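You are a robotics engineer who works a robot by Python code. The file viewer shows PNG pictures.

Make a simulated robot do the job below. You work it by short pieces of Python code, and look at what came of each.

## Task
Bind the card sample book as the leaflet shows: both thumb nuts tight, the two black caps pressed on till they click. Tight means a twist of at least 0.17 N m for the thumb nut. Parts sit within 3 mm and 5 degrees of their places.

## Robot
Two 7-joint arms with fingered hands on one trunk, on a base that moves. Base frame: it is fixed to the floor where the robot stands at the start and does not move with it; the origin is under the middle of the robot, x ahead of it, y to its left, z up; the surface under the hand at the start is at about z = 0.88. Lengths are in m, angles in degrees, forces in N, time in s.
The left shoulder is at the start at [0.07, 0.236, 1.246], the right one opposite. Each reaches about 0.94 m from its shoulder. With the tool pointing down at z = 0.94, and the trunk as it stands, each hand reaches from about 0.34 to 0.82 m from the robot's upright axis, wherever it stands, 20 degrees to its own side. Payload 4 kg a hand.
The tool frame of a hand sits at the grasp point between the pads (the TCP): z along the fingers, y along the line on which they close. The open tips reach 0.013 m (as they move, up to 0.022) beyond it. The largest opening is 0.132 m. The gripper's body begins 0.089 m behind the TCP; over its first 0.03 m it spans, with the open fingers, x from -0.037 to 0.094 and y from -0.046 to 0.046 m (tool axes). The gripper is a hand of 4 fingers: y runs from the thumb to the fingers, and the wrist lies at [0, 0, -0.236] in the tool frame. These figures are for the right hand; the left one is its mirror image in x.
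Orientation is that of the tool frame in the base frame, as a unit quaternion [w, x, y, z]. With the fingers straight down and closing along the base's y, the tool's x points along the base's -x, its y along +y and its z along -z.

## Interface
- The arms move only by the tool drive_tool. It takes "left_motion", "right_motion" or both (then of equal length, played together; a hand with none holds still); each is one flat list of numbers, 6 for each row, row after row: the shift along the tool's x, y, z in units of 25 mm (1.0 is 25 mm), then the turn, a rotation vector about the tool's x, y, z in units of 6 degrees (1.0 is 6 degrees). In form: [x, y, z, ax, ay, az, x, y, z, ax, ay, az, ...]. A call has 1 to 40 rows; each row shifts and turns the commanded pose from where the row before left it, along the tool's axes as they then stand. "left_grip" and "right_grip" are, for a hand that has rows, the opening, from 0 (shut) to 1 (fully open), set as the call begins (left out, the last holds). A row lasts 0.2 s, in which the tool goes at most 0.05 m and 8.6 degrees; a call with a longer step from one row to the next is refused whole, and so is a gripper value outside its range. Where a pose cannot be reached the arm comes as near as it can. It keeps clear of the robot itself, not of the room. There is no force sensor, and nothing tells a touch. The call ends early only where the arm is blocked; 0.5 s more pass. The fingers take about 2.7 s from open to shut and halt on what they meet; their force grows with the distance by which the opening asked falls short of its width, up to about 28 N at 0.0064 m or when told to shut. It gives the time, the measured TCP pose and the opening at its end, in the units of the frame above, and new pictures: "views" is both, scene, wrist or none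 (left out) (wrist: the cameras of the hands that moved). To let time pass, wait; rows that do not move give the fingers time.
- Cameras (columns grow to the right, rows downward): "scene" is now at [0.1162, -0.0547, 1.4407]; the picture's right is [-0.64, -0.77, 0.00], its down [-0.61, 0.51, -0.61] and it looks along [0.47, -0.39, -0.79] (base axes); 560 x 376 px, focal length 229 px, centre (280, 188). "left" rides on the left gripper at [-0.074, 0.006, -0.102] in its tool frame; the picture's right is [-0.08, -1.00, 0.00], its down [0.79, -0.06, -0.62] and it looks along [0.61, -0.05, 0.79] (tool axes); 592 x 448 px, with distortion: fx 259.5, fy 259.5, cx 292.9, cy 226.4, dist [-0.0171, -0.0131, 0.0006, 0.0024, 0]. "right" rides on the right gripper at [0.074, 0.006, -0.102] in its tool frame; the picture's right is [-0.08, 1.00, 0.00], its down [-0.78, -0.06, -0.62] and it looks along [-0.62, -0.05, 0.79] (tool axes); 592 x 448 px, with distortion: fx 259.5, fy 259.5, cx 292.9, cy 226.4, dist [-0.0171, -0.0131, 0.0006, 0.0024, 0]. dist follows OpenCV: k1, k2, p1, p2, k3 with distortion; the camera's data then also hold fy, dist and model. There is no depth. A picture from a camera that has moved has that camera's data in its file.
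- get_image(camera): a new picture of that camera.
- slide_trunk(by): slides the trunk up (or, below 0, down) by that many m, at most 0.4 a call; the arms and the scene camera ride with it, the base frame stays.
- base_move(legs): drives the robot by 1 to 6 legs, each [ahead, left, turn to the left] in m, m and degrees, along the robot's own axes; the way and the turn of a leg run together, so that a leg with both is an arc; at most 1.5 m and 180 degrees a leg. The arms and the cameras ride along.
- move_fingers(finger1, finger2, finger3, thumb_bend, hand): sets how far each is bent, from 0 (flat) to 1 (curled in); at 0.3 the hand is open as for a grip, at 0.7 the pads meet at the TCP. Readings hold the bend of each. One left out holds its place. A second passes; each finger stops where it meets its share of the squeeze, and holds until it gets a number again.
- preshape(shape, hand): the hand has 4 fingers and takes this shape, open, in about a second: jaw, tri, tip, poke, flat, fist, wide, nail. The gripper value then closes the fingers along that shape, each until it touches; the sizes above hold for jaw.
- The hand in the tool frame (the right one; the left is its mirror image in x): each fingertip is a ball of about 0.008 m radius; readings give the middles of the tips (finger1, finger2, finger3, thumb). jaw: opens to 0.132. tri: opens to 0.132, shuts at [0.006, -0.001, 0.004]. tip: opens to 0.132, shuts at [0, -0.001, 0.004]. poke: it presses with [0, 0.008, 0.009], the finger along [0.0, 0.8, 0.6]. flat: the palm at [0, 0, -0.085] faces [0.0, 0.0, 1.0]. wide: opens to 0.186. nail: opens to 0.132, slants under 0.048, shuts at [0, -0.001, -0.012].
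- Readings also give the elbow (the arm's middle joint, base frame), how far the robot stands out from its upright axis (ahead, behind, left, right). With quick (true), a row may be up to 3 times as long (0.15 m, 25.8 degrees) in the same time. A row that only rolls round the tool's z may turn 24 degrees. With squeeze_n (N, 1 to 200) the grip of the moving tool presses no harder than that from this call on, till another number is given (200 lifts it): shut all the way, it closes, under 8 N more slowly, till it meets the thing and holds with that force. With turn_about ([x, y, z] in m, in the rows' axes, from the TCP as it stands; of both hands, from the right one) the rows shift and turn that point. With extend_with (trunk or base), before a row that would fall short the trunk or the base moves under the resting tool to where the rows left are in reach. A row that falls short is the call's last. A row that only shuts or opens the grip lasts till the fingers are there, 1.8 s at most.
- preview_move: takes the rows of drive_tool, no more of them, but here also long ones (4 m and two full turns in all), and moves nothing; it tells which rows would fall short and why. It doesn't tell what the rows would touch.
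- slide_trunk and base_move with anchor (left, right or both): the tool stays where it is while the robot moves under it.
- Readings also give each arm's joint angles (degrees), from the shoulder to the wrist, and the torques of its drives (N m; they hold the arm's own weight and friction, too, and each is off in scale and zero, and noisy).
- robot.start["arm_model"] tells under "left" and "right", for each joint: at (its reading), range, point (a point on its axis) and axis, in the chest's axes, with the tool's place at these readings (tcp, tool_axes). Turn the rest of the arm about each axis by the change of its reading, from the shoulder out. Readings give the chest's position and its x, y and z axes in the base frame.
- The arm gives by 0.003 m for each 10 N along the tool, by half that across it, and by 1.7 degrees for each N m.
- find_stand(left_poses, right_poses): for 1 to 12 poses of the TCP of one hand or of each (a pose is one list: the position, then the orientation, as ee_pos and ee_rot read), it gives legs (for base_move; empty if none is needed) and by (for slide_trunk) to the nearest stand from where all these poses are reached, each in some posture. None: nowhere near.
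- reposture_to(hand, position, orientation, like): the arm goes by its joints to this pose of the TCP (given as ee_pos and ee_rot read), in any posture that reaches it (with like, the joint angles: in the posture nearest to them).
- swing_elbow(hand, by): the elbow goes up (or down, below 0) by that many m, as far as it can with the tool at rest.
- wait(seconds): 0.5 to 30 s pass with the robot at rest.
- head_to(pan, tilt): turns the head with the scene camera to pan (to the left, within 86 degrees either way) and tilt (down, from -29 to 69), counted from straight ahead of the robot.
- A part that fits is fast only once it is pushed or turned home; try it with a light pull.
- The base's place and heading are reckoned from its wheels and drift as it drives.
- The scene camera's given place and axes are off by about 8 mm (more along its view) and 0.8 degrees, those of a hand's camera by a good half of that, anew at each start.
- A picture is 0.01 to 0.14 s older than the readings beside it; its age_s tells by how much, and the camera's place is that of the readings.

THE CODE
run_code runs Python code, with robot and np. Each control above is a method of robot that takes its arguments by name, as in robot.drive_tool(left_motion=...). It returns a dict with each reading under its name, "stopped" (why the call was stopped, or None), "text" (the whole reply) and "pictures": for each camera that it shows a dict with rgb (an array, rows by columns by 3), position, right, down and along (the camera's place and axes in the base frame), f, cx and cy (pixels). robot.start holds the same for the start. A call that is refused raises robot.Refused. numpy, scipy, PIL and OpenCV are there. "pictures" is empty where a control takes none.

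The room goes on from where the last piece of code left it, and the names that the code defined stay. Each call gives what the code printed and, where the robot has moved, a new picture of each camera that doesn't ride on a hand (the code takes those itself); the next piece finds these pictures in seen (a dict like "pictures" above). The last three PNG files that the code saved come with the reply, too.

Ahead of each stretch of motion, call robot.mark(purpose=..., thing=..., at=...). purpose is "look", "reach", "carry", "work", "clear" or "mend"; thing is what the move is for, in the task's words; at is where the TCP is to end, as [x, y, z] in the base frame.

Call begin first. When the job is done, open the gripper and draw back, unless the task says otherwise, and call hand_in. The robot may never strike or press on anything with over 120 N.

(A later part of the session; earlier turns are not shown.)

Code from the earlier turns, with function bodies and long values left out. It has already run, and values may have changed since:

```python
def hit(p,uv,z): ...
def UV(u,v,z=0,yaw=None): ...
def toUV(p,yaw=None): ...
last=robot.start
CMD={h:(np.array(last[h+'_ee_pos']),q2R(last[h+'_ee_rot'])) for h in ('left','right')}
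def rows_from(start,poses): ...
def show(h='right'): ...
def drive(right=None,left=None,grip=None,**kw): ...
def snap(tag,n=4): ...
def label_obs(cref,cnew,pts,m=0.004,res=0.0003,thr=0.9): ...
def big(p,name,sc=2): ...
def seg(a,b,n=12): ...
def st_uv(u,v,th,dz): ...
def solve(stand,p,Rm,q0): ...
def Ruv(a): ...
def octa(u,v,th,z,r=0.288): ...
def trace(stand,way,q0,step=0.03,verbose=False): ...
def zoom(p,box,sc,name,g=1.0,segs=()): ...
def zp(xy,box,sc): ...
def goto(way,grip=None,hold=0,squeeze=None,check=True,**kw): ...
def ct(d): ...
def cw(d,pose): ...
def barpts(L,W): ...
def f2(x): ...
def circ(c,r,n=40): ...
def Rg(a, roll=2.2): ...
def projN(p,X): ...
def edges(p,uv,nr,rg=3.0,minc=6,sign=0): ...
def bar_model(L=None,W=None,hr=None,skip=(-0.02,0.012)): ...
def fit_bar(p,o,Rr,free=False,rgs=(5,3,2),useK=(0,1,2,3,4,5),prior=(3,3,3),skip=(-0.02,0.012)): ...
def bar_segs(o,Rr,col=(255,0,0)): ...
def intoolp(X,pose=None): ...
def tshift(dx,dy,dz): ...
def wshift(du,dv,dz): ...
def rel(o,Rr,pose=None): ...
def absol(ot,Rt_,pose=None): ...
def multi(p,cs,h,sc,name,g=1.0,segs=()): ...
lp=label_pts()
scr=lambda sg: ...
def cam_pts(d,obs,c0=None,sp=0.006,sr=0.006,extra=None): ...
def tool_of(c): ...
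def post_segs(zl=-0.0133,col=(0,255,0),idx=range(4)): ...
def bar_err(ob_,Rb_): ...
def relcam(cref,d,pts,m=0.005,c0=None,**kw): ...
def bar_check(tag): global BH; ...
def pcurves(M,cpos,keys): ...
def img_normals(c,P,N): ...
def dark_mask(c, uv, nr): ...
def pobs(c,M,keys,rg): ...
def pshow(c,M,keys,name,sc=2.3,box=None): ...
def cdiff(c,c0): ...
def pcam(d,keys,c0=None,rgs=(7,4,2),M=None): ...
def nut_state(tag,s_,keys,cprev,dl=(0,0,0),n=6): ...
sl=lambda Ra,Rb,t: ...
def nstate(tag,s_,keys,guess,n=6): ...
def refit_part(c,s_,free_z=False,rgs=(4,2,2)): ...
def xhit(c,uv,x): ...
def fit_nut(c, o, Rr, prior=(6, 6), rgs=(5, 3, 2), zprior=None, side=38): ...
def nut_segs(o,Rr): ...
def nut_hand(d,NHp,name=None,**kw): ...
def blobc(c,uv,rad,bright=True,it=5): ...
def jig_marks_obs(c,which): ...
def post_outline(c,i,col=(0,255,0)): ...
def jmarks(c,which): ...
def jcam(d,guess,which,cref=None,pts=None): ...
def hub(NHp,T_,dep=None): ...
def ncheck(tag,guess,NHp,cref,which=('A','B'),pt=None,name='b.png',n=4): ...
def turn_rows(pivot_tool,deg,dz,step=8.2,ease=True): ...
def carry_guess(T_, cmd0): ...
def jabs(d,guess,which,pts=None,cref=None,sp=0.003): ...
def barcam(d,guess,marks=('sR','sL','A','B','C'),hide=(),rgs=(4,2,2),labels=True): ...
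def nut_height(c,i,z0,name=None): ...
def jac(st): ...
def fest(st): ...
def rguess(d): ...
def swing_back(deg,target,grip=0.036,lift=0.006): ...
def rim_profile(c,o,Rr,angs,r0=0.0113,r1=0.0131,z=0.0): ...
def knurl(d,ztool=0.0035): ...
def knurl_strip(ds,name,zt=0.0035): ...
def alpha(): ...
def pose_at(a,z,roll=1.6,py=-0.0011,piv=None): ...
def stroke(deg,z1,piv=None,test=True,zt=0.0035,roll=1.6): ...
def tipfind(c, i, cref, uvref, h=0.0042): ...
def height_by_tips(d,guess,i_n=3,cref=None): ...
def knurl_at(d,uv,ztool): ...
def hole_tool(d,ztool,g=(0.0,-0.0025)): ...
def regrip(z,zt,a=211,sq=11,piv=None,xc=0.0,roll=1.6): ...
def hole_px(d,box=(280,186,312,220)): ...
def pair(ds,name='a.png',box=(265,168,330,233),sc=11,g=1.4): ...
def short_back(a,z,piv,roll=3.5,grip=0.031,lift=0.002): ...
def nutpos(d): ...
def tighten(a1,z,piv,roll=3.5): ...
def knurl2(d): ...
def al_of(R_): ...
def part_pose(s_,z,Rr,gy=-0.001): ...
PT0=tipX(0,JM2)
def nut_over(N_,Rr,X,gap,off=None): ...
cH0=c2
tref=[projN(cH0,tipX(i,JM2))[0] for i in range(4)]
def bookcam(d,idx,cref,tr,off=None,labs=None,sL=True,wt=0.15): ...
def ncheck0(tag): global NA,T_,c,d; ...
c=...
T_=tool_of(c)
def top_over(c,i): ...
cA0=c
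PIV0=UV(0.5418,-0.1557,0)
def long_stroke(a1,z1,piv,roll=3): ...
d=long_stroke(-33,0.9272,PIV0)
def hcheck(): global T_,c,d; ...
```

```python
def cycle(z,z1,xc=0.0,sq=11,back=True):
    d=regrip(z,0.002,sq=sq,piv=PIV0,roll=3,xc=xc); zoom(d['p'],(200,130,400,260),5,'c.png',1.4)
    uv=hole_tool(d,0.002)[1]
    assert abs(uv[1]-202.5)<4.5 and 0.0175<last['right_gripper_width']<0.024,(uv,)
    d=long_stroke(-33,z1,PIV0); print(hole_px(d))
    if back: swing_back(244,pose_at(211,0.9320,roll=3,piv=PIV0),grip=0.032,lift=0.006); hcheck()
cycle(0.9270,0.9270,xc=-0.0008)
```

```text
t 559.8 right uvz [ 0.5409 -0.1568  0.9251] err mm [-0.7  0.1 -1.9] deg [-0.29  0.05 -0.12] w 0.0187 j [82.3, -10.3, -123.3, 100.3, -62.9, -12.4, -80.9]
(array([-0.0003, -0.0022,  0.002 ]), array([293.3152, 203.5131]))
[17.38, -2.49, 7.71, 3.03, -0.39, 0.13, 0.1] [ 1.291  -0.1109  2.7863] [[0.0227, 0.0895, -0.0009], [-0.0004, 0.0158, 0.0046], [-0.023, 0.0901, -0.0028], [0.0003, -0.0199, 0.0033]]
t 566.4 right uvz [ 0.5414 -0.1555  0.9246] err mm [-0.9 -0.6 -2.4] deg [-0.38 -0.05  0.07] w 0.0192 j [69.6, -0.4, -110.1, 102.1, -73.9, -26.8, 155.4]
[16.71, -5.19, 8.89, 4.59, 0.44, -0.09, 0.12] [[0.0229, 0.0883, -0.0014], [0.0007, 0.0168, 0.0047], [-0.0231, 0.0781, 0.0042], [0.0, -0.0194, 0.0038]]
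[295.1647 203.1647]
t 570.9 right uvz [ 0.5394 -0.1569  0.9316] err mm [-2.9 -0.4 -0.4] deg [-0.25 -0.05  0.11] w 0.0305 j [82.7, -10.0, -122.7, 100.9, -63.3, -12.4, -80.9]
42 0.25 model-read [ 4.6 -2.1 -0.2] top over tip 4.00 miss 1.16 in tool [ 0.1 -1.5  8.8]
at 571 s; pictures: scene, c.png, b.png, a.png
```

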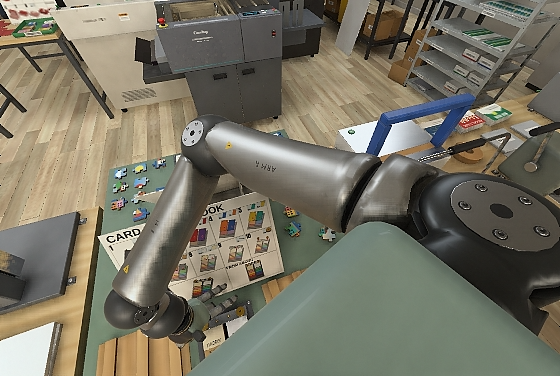

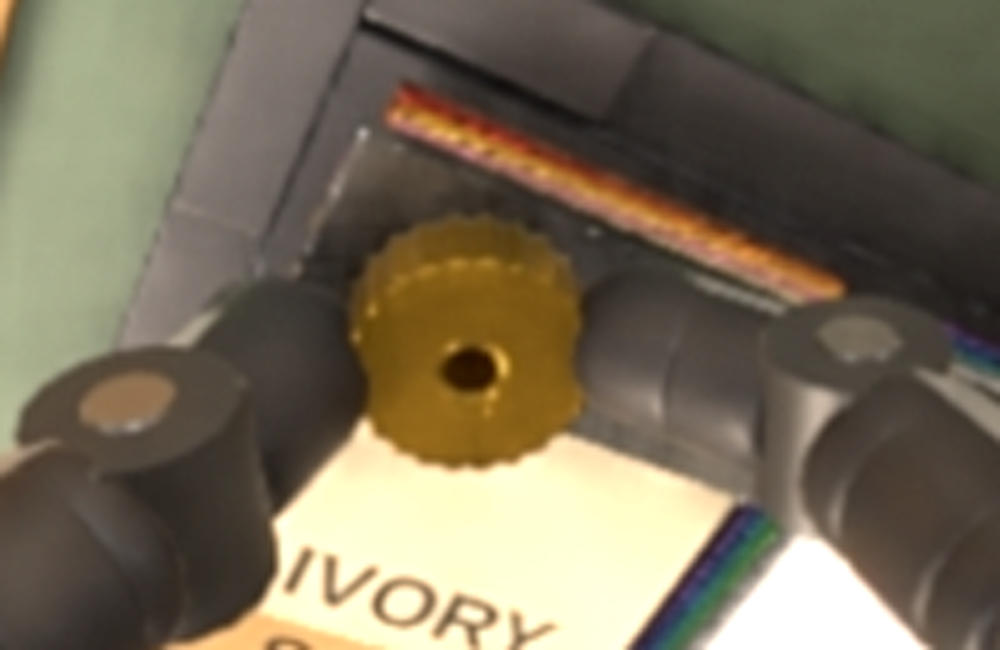

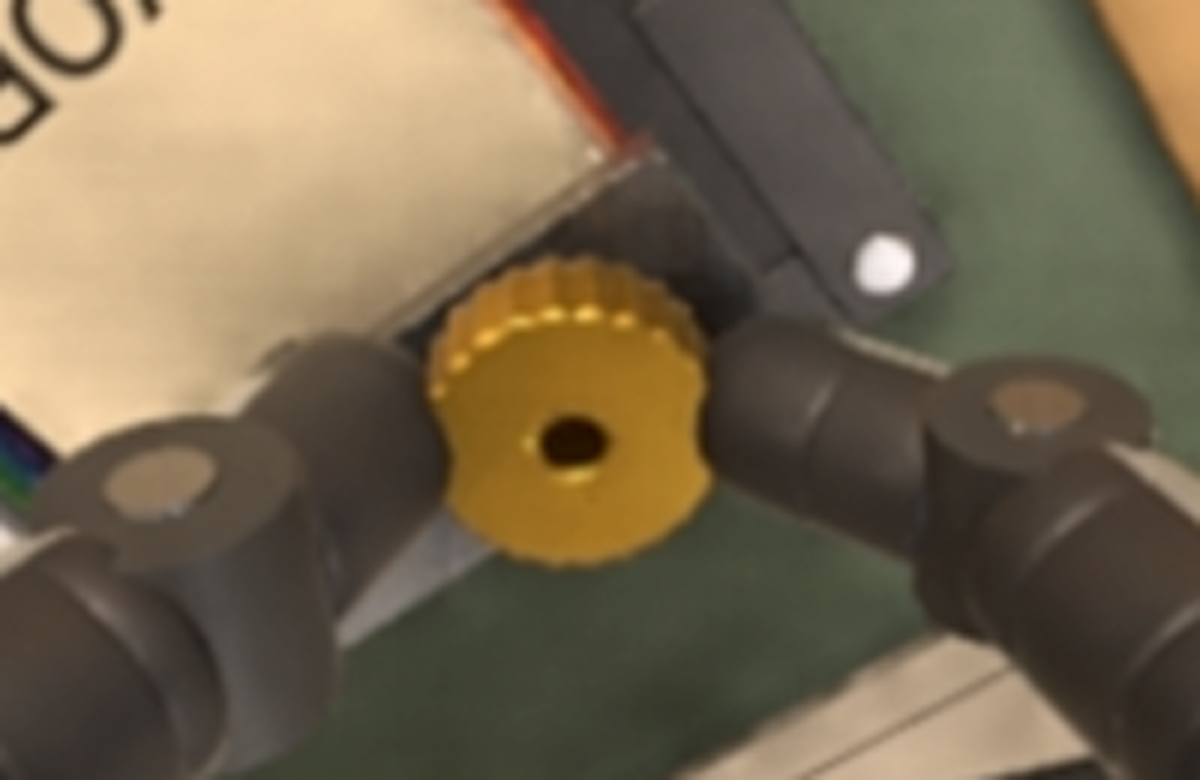

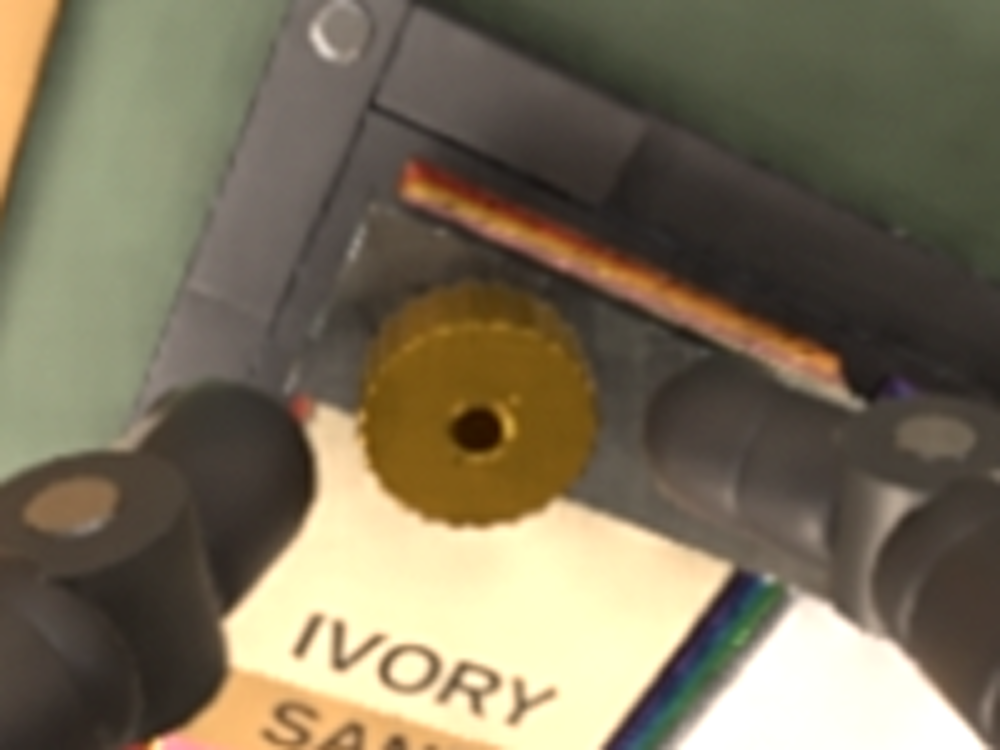

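```python
cycle(0.9273,0.9274,xc=0.0)
```

```text
t 572.8 right uvz [ 0.5406 -0.1565  0.9273] err mm [-1.7 -0.1  0. ] deg [-0.25 -0.06 -0.  ] w 0.0192 j [82.2, -10.1, -123.2, 100.4, -62.9, -12.7, -81.2]
(array([ 0.0016, -0.0019,  0.002 ]), array([293.6084, 200.1759]))
[17.23, -2.67, 7.64, 3.04, -0.44, 0.07, 0.11] [ 1.4581 -0.1251  2.6147] [[0.0226, 0.0947, -0.0057], [0.0, 0.0156, 0.0051], [-0.0227, 0.0912, -0.0028], [0.0, -0.0197, 0.0041]]
t 579.4 right uvz [ 0.5402 -0.1568  0.9264] err mm [-2.1 -1.9 -1. ] deg [-0.22  0.16 -0.07] w 0.0187 j [69.8, 0.0, -110.1, 102.5, -73.5, -26.7, 155.3]
[17.46, -4.12, 9.34, 3.97, 0.3, -0.57, 0.13] [[0.0232, 0.078, 0.0047], [0.0, 0.0156, 0.0051], [-0.0228, 0.0869, 0.0001], [0.0, -0.0187, 0.0031]]
[294.5949 199.8861]
t 583.9 right uvz [ 0.5409 -0.1566  0.9301] err mm [-1.4 -0.1 -1.9] deg [-0.07  0.13 -0.  ] w 0.0306 j [82.6, -10.0, -123.0, 100.7, -63.0, -12.3, -81.2]
42 0.27 model-read [ 4.9 -3.1 -0.6] top over tip 3.60 miss 1.23 in tool [-1.  -2.9  7.3]
at 584 s; pictures: scene, c.png, b.png, a.png
```

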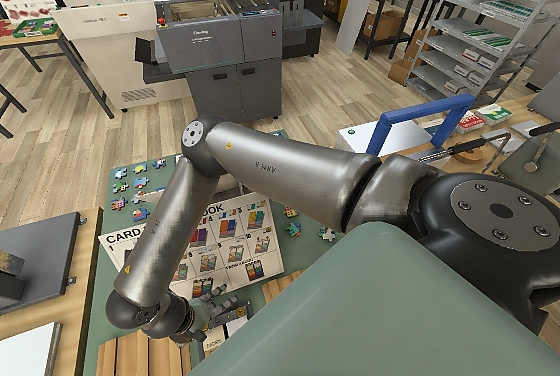

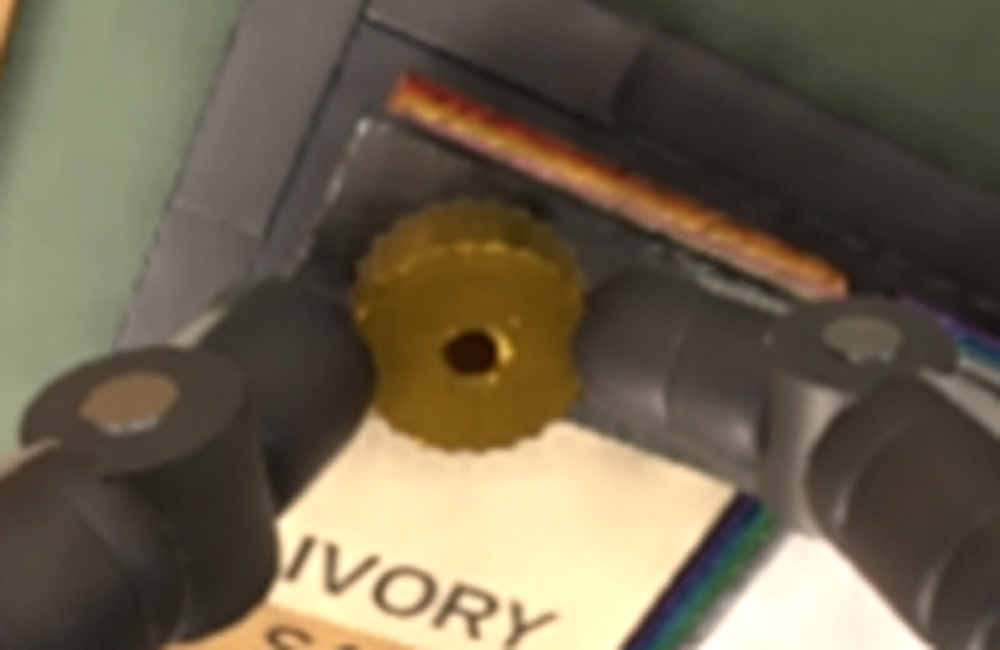

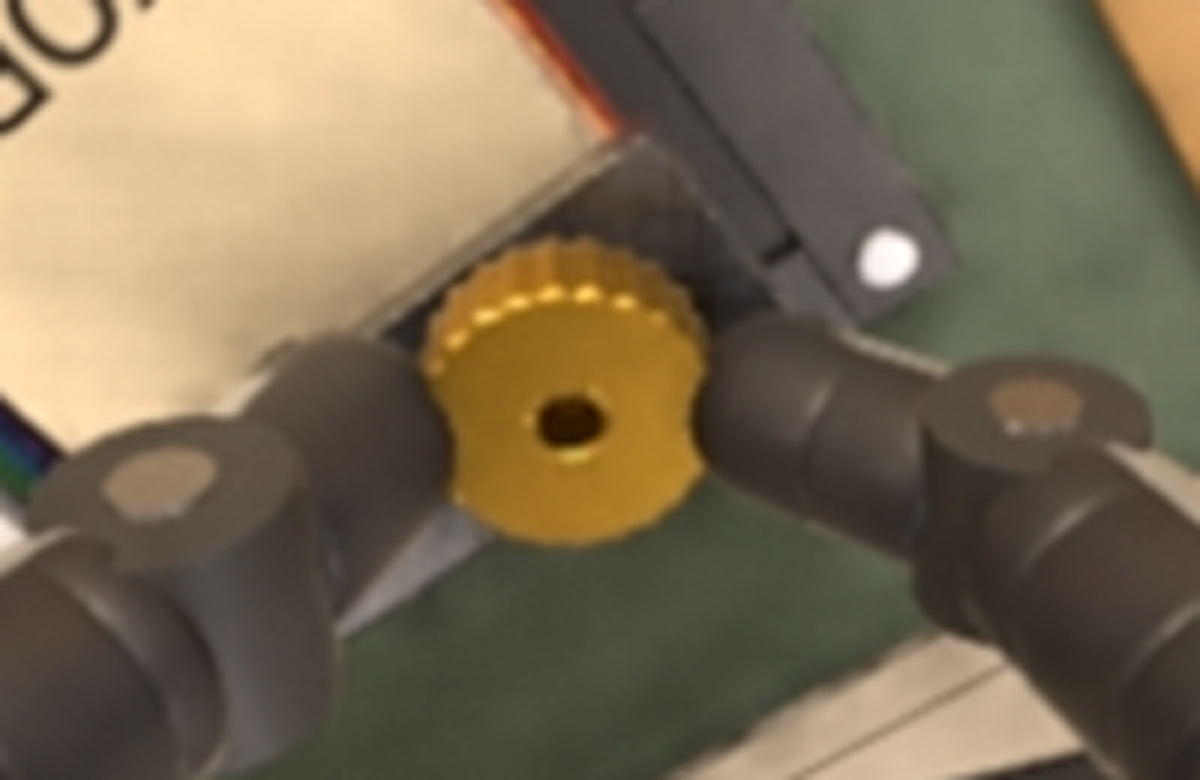

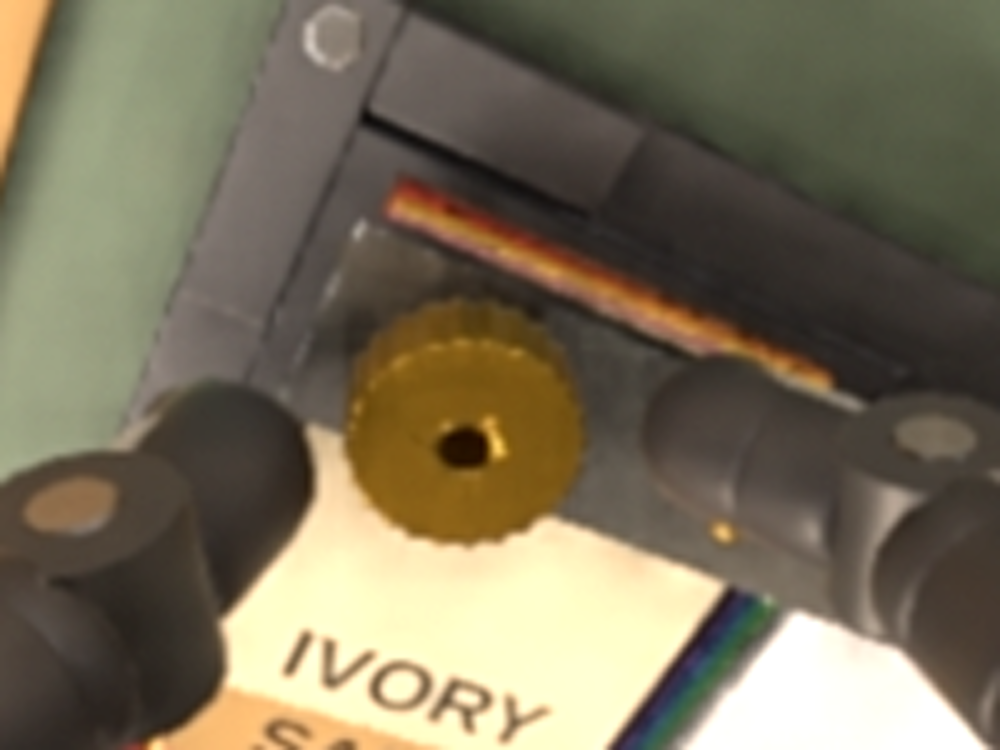

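```python
cycle(0.9269,0.9270,xc=-0.0003)
```

```text
t 586.1 right uvz [ 0.5412 -0.1575  0.9261] err mm [-0.8 -0.9 -0.8] deg [-0.07  0.13 -0.  ] w 0.0197 j [82.2, -10.0, -123.4, 100.3, -62.7, -12.6, -81.4]
(array([-0.0006, -0.0032,  0.002 ]), array([291.4081, 204.1858]))
[17.06, -2.36, 7.96, 3.43, -0.31, 0.2, 0.08] [ 0.8113 -0.1708  3.2917] [[0.0235, 0.0908, -0.0021], [0.0002, 0.0145, 0.0048], [-0.022, 0.0885, -0.0012], [0.0, -0.0218, 0.003]]
t 592.7 right uvz [ 0.5399 -0.156   0.9255] err mm [-2.3 -1.1 -1.5] deg [ 0.09 -0.01 -0.18] w 0.0188 j [69.8, 0.2, -110.4, 102.8, -73.0, -27.2, 155.3]
[17.23, -3.72, 8.41, 4.65, -0.26, -0.09, 0.13] [[0.0229, 0.0777, 0.0048], [-0.0001, 0.0165, 0.0044], [-0.0241, 0.0896, -0.0011], [-0.0004, -0.0195, 0.0032]]
[293.5769 203.141 ]
t 597.0 right uvz [ 0.5408 -0.1574  0.9318] err mm [-1.4 -0.9 -0.2] deg [0.07 0.07 0.23] w 0.03 j [83.0, -9.9, -122.4, 101.3, -63.5, -12.3, -80.8]
42 0.17 model-read [ 3.6 -0.2 -0.1] top over tip 2.90 miss 1.13 in tool [-0.9 -0.5 10.2]
at 597 s; pictures: scene, c.png, b.png, a.png
```

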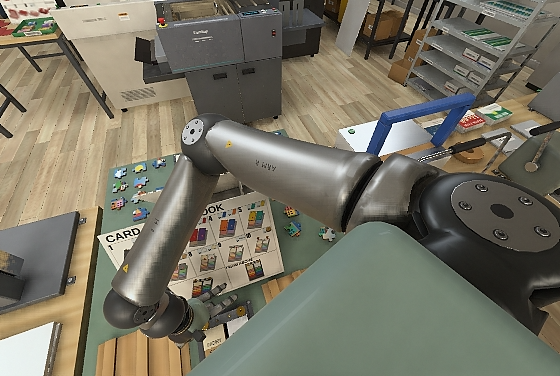

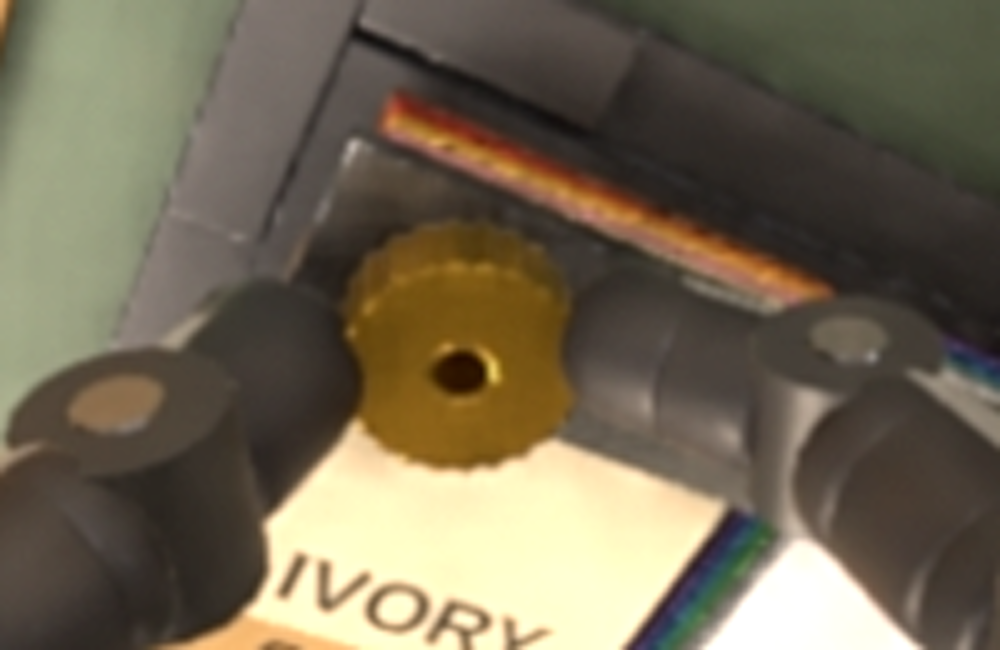

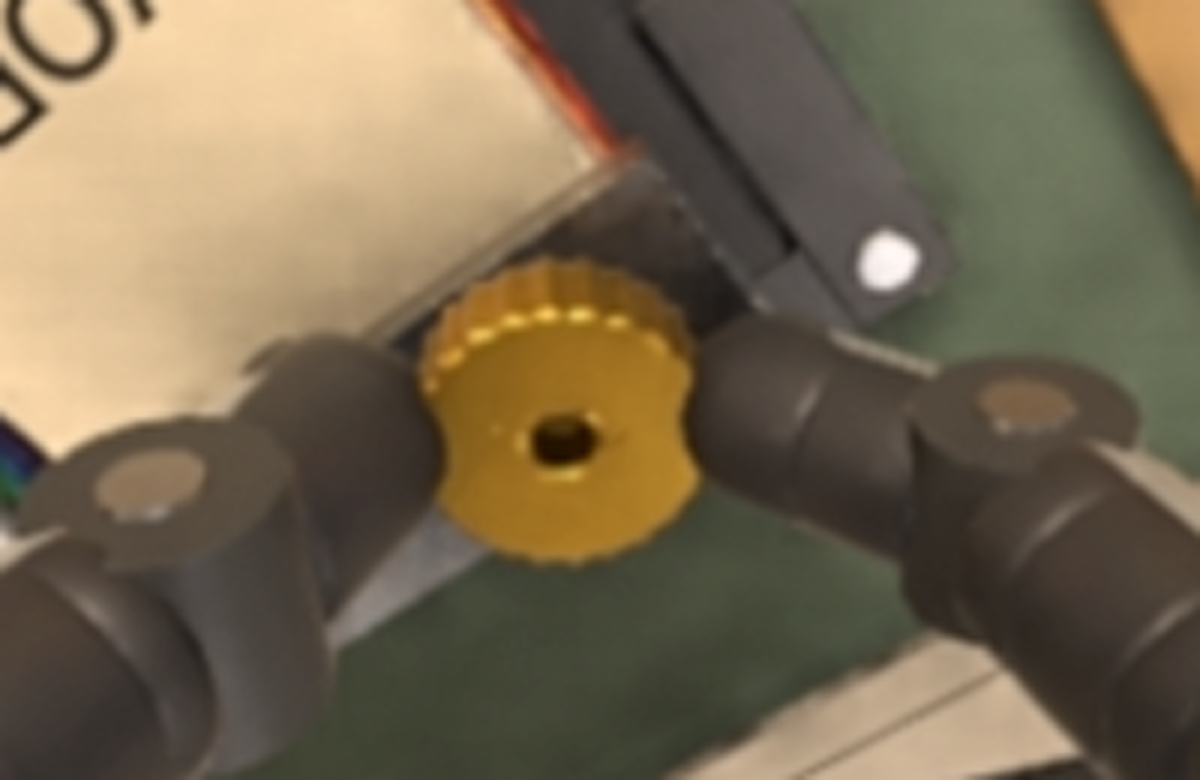

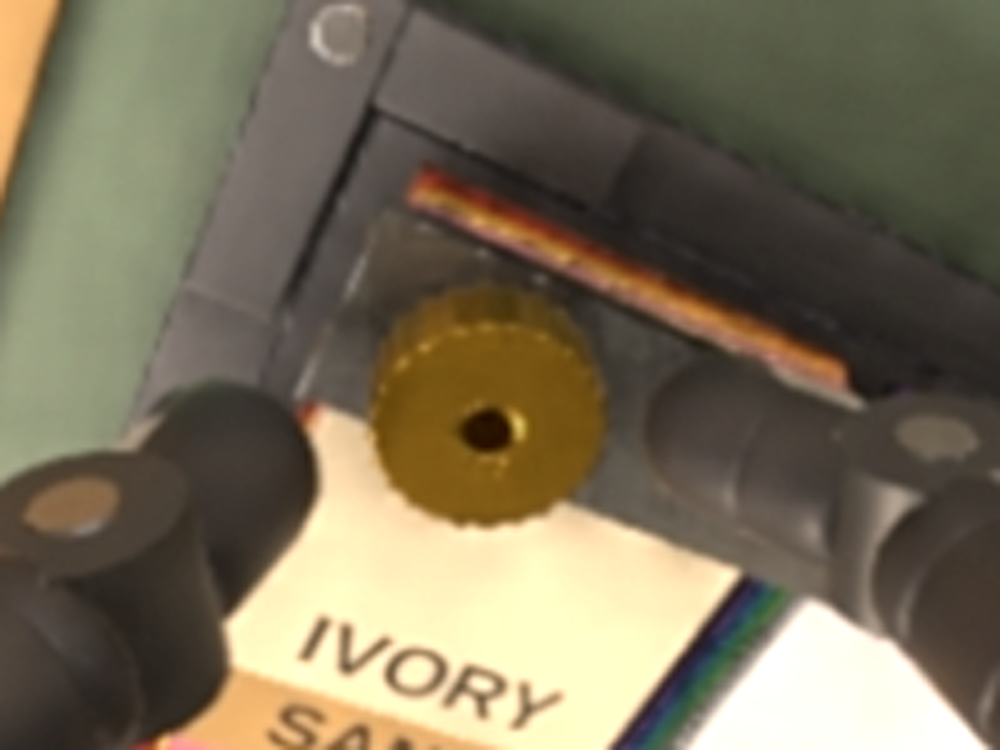

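```python
cycle(0.9266,0.9267,xc=-0.0003,sq=12)
```

```text
t 599.1 right uvz [ 0.5418 -0.157   0.9249] err mm [-0.2 -0.4 -1.7] deg [-0.03  0.03  0.11] w 0.0188 j [82.3, -10.0, -123.1, 100.6, -62.9, -12.8, -81.2]
(array([ 0.0004, -0.0014,  0.002 ]), array([294.8081, 202.2006]))
[17.37, -3.23, 7.84, 2.95, -0.37, 0.03, 0.11] [1.3803 0.2032 2.9436] [[0.0225, 0.0925, -0.0047], [0.0002, 0.0161, 0.0054], [-0.0227, 0.094, -0.0045], [0.0002, -0.0187, 0.0024]]
t 605.7 right uvz [ 0.5411 -0.1556  0.9247] err mm [-1.2 -0.7 -2. ] deg [0.02 0.23 0.08] w 0.0187 j [69.5, 0.4, -109.9, 102.6, -73.2, -27.1, 154.6]
[17.13, -4.64, 8.9, 4.23, 0.08, -0.25, 0.11] [[0.0231, 0.0839, 0.002], [0.0002, 0.0161, 0.0054], [-0.0229, 0.0849, 0.0013], [0.0002, -0.0187, 0.0024]]
[295.0241 201.9036]
t 610.1 right uvz [ 0.5405 -0.1575  0.9331] err mm [-1.7 -1.   1.1] deg [-0.03  0.03  0.22] w 0.0345 j [83.1, -9.6, -122.4, 101.8, -63.5, -12.5, -80.6]
42 0.19 model-read [ 4.3 -3.4 -2.8] top over tip 2.15 miss 1.08 in tool [ 0.4 -3.5  9.5]
at 610 s; pictures: scene, c.png, b.png, a.png
```

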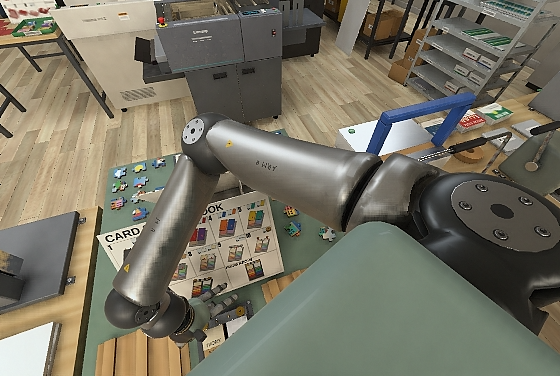

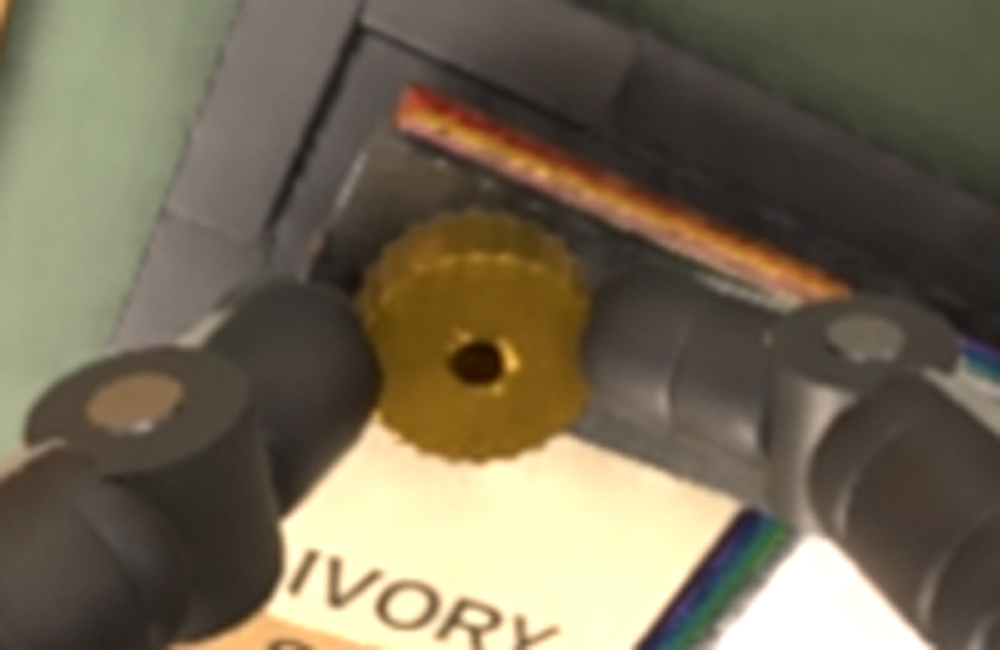

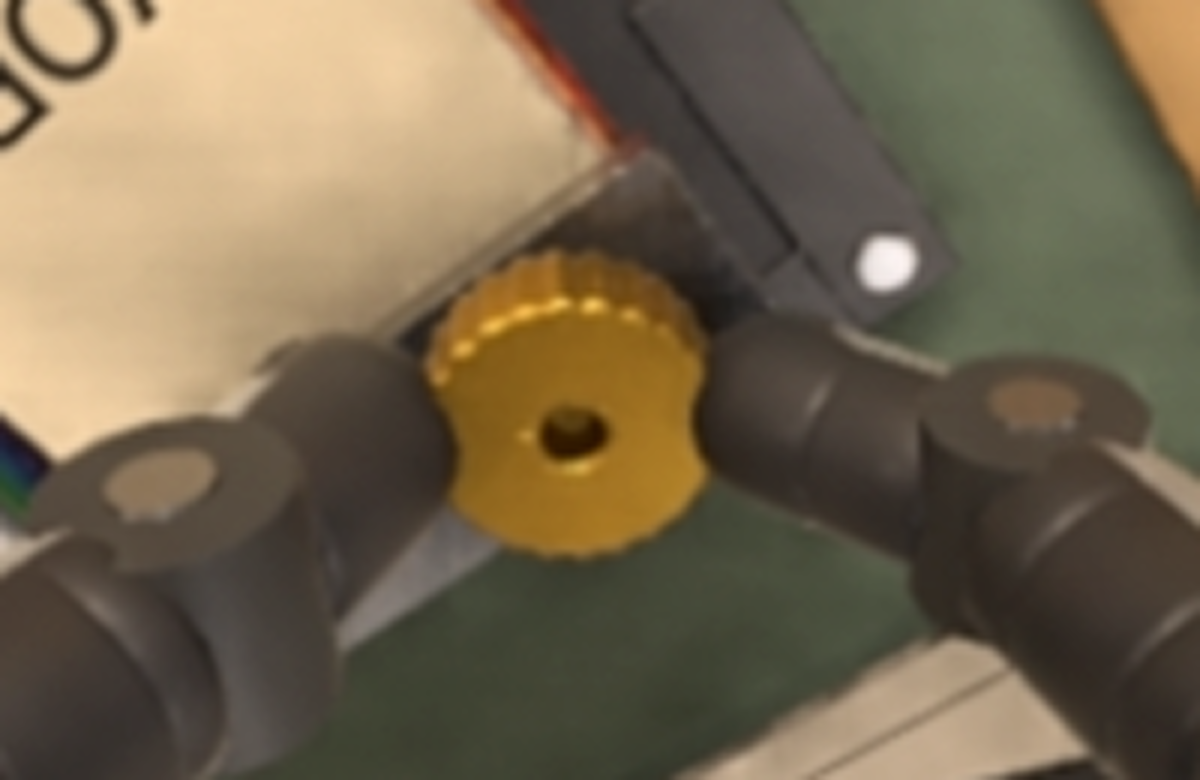

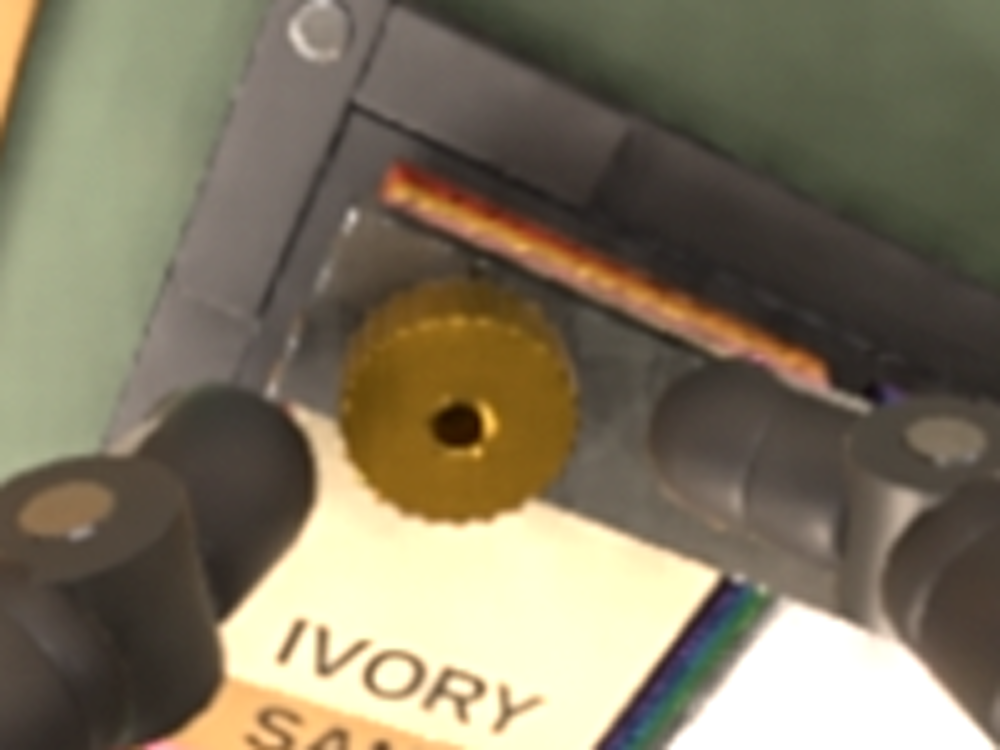

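```python
d=regrip(0.9263,0.002,sq=15,piv=PIV0+UV(-0.0004,0.0007,0),roll=3); zoom(d['p'],(200,130,400,260),5,'c.png',1.4)
uv=hole_tool(d,0.002)[1]; assert abs(uv[1]-202.5)<4.5
d=long_stroke(70,0.9264,PIV0); print(hole_px(d))
```

```text
t 612.5 right uvz [ 0.541  -0.1563  0.9263] err mm [-0.8 -0.6  0. ] deg [-0.1  -0.12  0.11] w 0.0219 j [82.4, -10.0, -122.9, 100.6, -63.1, -12.6, -81.1]
(array([ 0.0013, -0.0017,  0.002 ]), array([294.0674, 200.7077]))
[17.14, -3.35, 7.71, 2.84, -0.16, 0.11, 0.09] [0.8825 0.5131 1.5503] [[0.0224, 0.0927, -0.004], [0.0002, 0.0166, 0.0045], [-0.0233, 0.0944, -0.0044], [0.0001, -0.0192, 0.0028]]
t 616.6 right uvz [ 0.5379 -0.1562  0.9254] err mm [-3.  -0.8 -1. ] deg [-0.16  0.2   0.32] w 0.0225 j [70.5, 1.1, -109.7, 100.5, -71.3, -20.7, 48.3]
[16.65, -4.08, 8.33, 4.58, 0.51, 0.3, 0.12] [[0.0231, 0.0838, 0.0017], [-0.0008, 0.016, 0.0039], [-0.0231, 0.0772, 0.0045], [0.0001, -0.0192, 0.0028]]
[294.2195 200.3171]
at 617 s; pictures: scene, c.png, b.png
```

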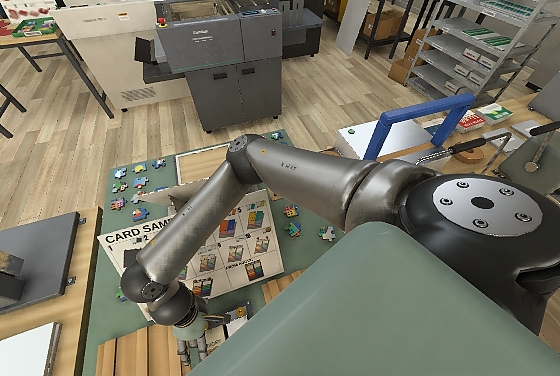

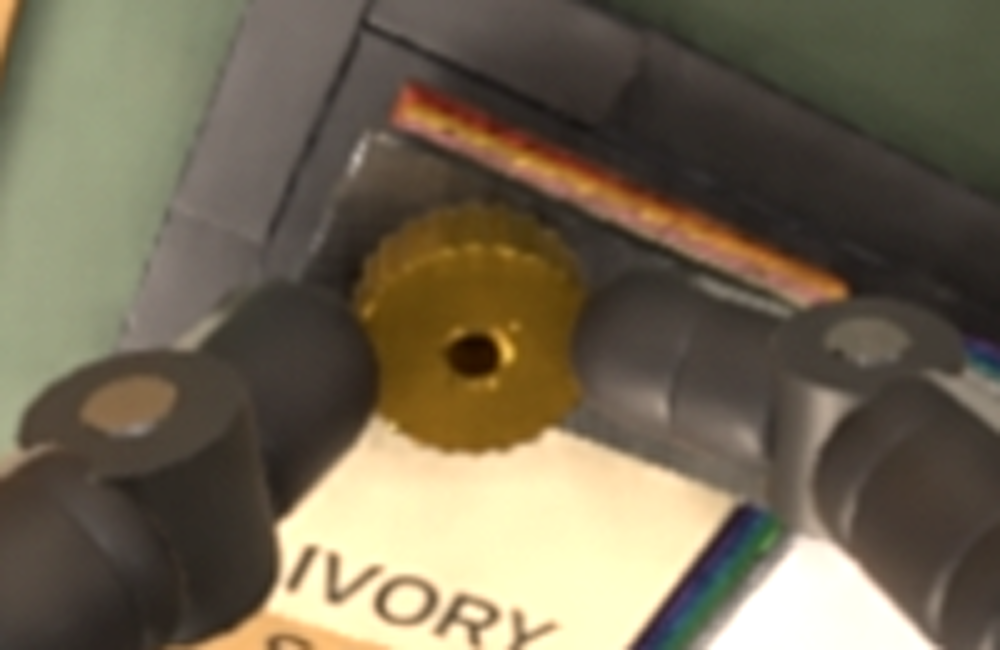

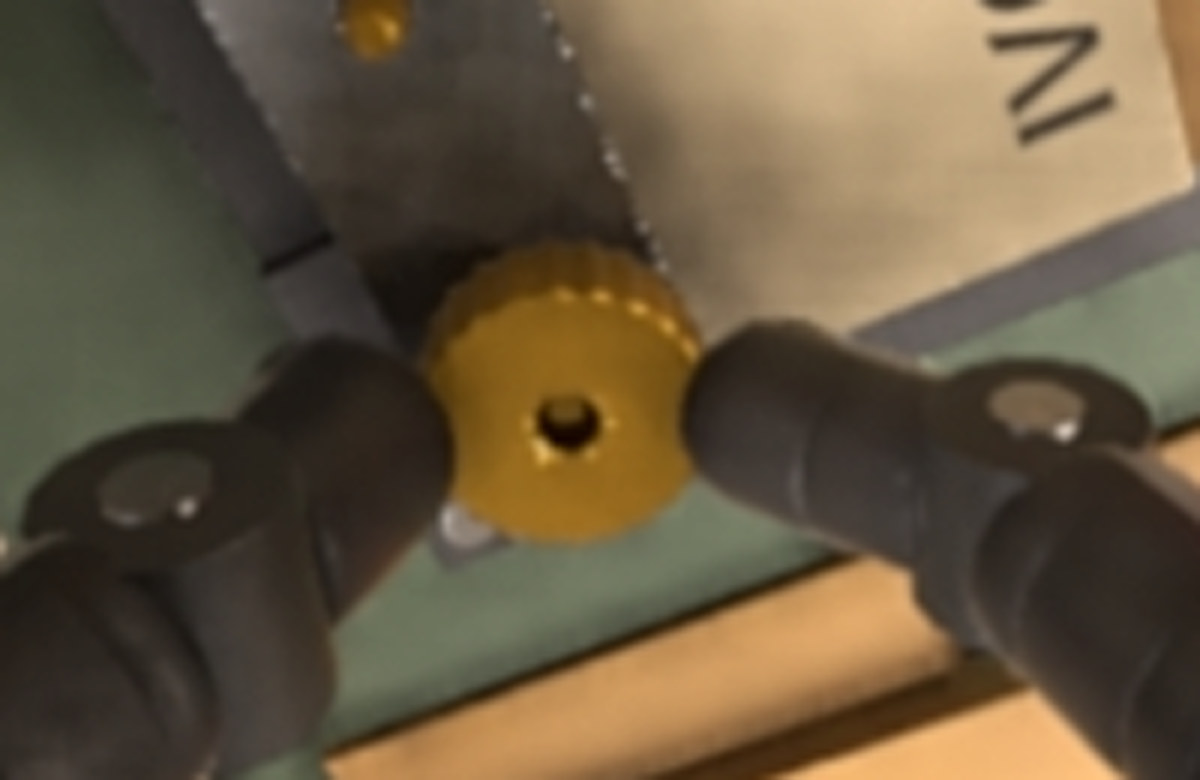

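```python
d=long_stroke(-30,0.9264,PIV0)
```

```text
t 619.9 right uvz [ 0.5397 -0.1555  0.9303] err mm [-2.5 -0.6  3.9] deg [-0.16  0.06  0.42] w 0.019 j [70.5, 0.1, -110.1, 103.2, -73.3, -26.2, 152.3]
[13.96, -2.59, 5.11, 2.46, -0.1, -0.1, 0.15] [[0.023, 0.0864, -0.0002], [0.0007, 0.0136, 0.0026], [-0.0229, 0.0787, 0.0031], [0.0, -0.0135, 0.0002]]
at 620 s; pictures: scene, b.png
```

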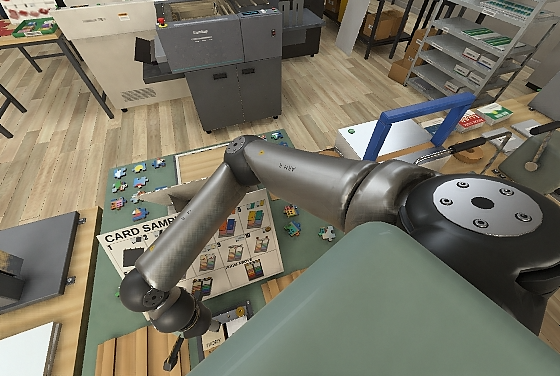

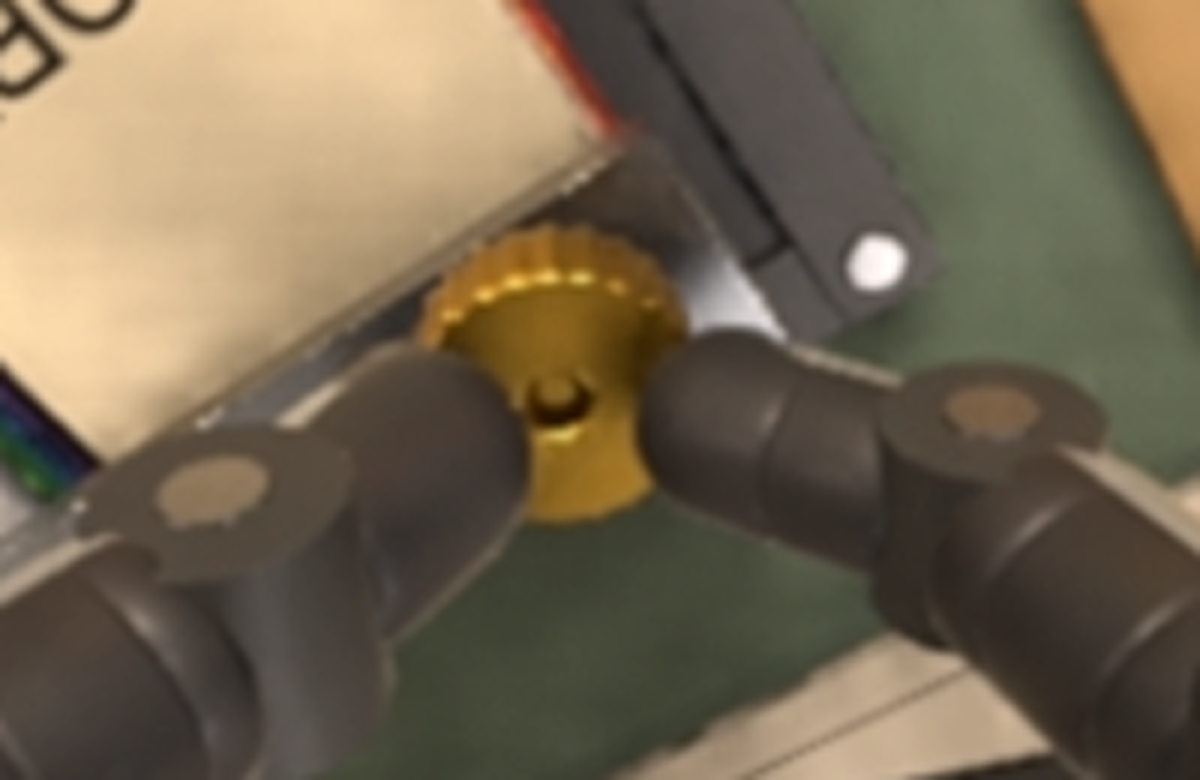

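```python
swing_back(148,pose_at(118,0.9300,roll=3.5,piv=PIV0),grip=0.032,lift=0.0085)
def lowcheck(tag='nutA_open'):
    global d,c,T_
    d=snap(tag,5); c,T_=bookcam(d,(1,2),cH0,tref,off=UV(0.0035,-0.002,-0.001),sL=False)
    zt=T_[0][2]-0.9208; uv=hole_px(d); t=hit(ct(d),uv,zt); print('TCP model z %.4f'%T_[0][2],'nut in tool',(t*1000).round(1),uv.round(1),last['right_joint torques'])
    return t
t=lowcheck(); zoom(c,(200,110,400,260),5,'a.png',1.1,sum([post_outline(c,i) for i in range(1,3)],[])+[(circ(PT0+[0,0,0.0022],0.012),(0,255,0))])
```

```text
t 623.2 right uvz [ 0.5393 -0.1572  0.9283] err mm [-1.8 -1.1 -1.7] deg [-0.08 -0.01  0.19] w 0.0328 j [83.0, -7.0, -122.8, 101.0, -59.2, -9.2, 8.1]
bookcam 14 16 res 0.35 0.08 model-read [ 3.8 -1.8  0.5] [ 0.01 -0.35  0.35]
TCP model z 0.9288 nut in tool [-1.4 -1.   8. ] [295.9 198.8] [17.06, -3.17, 7.64, 3.04, 0.04, 0.1, 0.13]
at 623 s; pictures: scene, a.png
```

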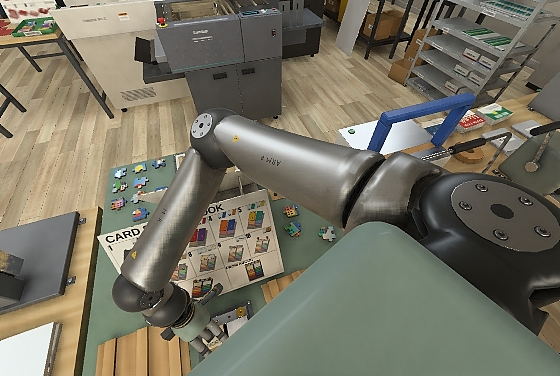

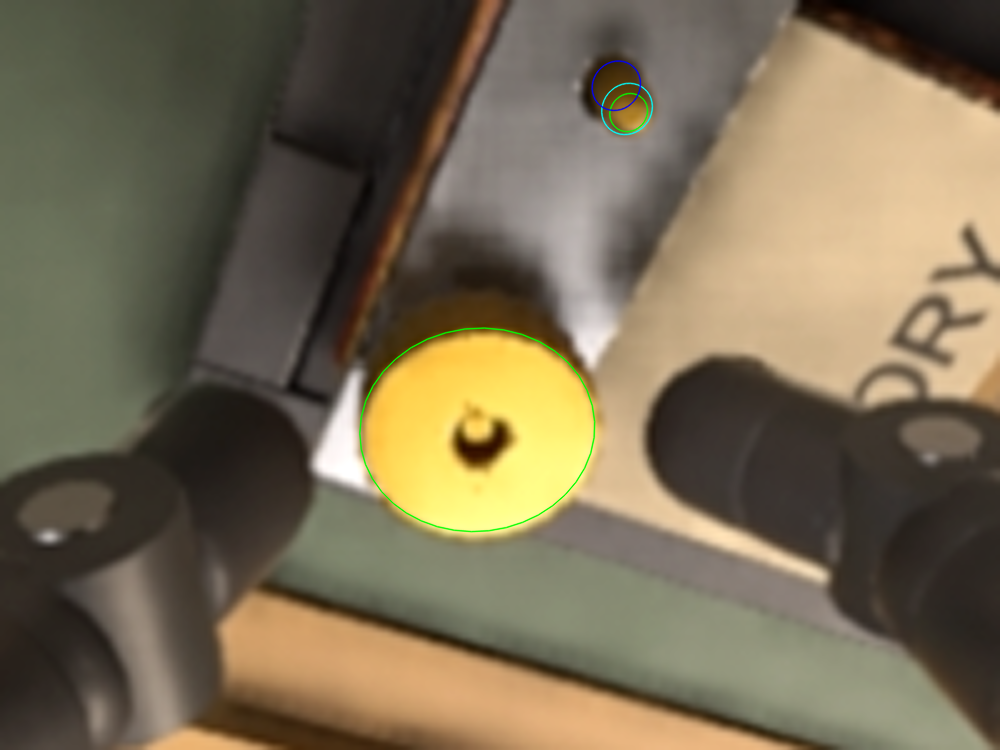

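```python
Rc=CMD['right'][1]; sh=Rc.apply([-0.0006,0,0]); sh[2]=0; PIV0b=PIV0+sh
p0=CMD['right'][0]; tg=pose_at(118,0.9236,roll=3.5,piv=PIV0b)
drive([(p0+(tg[0]-p0)*b,tg[1]) for b in (0.55,1)]); show(); t=lowcheck()
```

```text
t 624.0 right uvz [ 0.538  -0.1567  0.9228] err mm [-2.7 -1.1 -0.8] deg [-0.08 -0.01  0.19] w 0.0328 j [82.3, -7.1, -123.4, 100.3, -58.7, -9.6, 7.7]
bookcam 13 15 res 0.35 0.1 model-read [ 3.5 -2.9  0.2] [-0.02 -0.38  0.35]
TCP model z 0.9230 nut in tool [-1.5 -2.5  2.2] [292.9 205.4] [17.07, -2.5, 7.78, 2.96, 0.07, 0.09, 0.06]
at 624 s; pictures: scene
```

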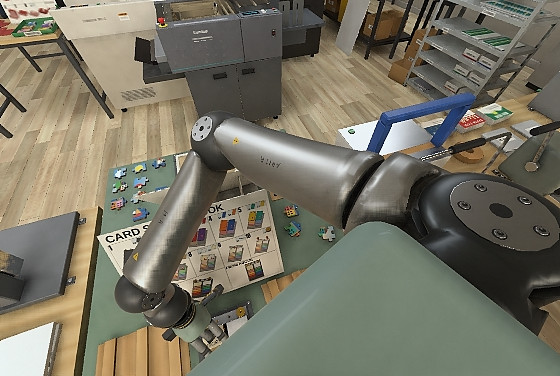

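```python
Rc=CMD['right'][1]; sh=Rc.apply([-0.0008,-0.0009,0]); sh[2]=0; PIV0b=PIV0b+sh
drive([pose_at(118,0.9234,roll=3.5,piv=PIV0b)],None,0.0,squeeze_n=20); 
if last['right_gripper_width']>0.0235: drive([CMD['right']],None,0.0)
show(); t=lowcheck('nutA_grip'); zoom(c,(200,130,400,260),5,'c.png',1.0)
```

```text
t 624.6 right uvz [ 0.5394 -0.156   0.9223] err mm [-1.8 -1.5 -1.1] deg [-0.08 -0.01  0.1 ] w 0.0226 j [82.3, -7.2, -123.3, 100.1, -58.8, -9.5, 7.6]
bookcam 13 15 res 0.72 0.12 model-read [ 2.7 -2.6  0.3] [ 0.13 -0.33  0.26]
TCP model z 0.9226 nut in tool [-0.6 -1.4  1.8] [295.  204.2] [17.63, -3.28, 7.9, 3.19, -0.02, 0.29, 0.1]
at 625 s; pictures: scene, c.png
```

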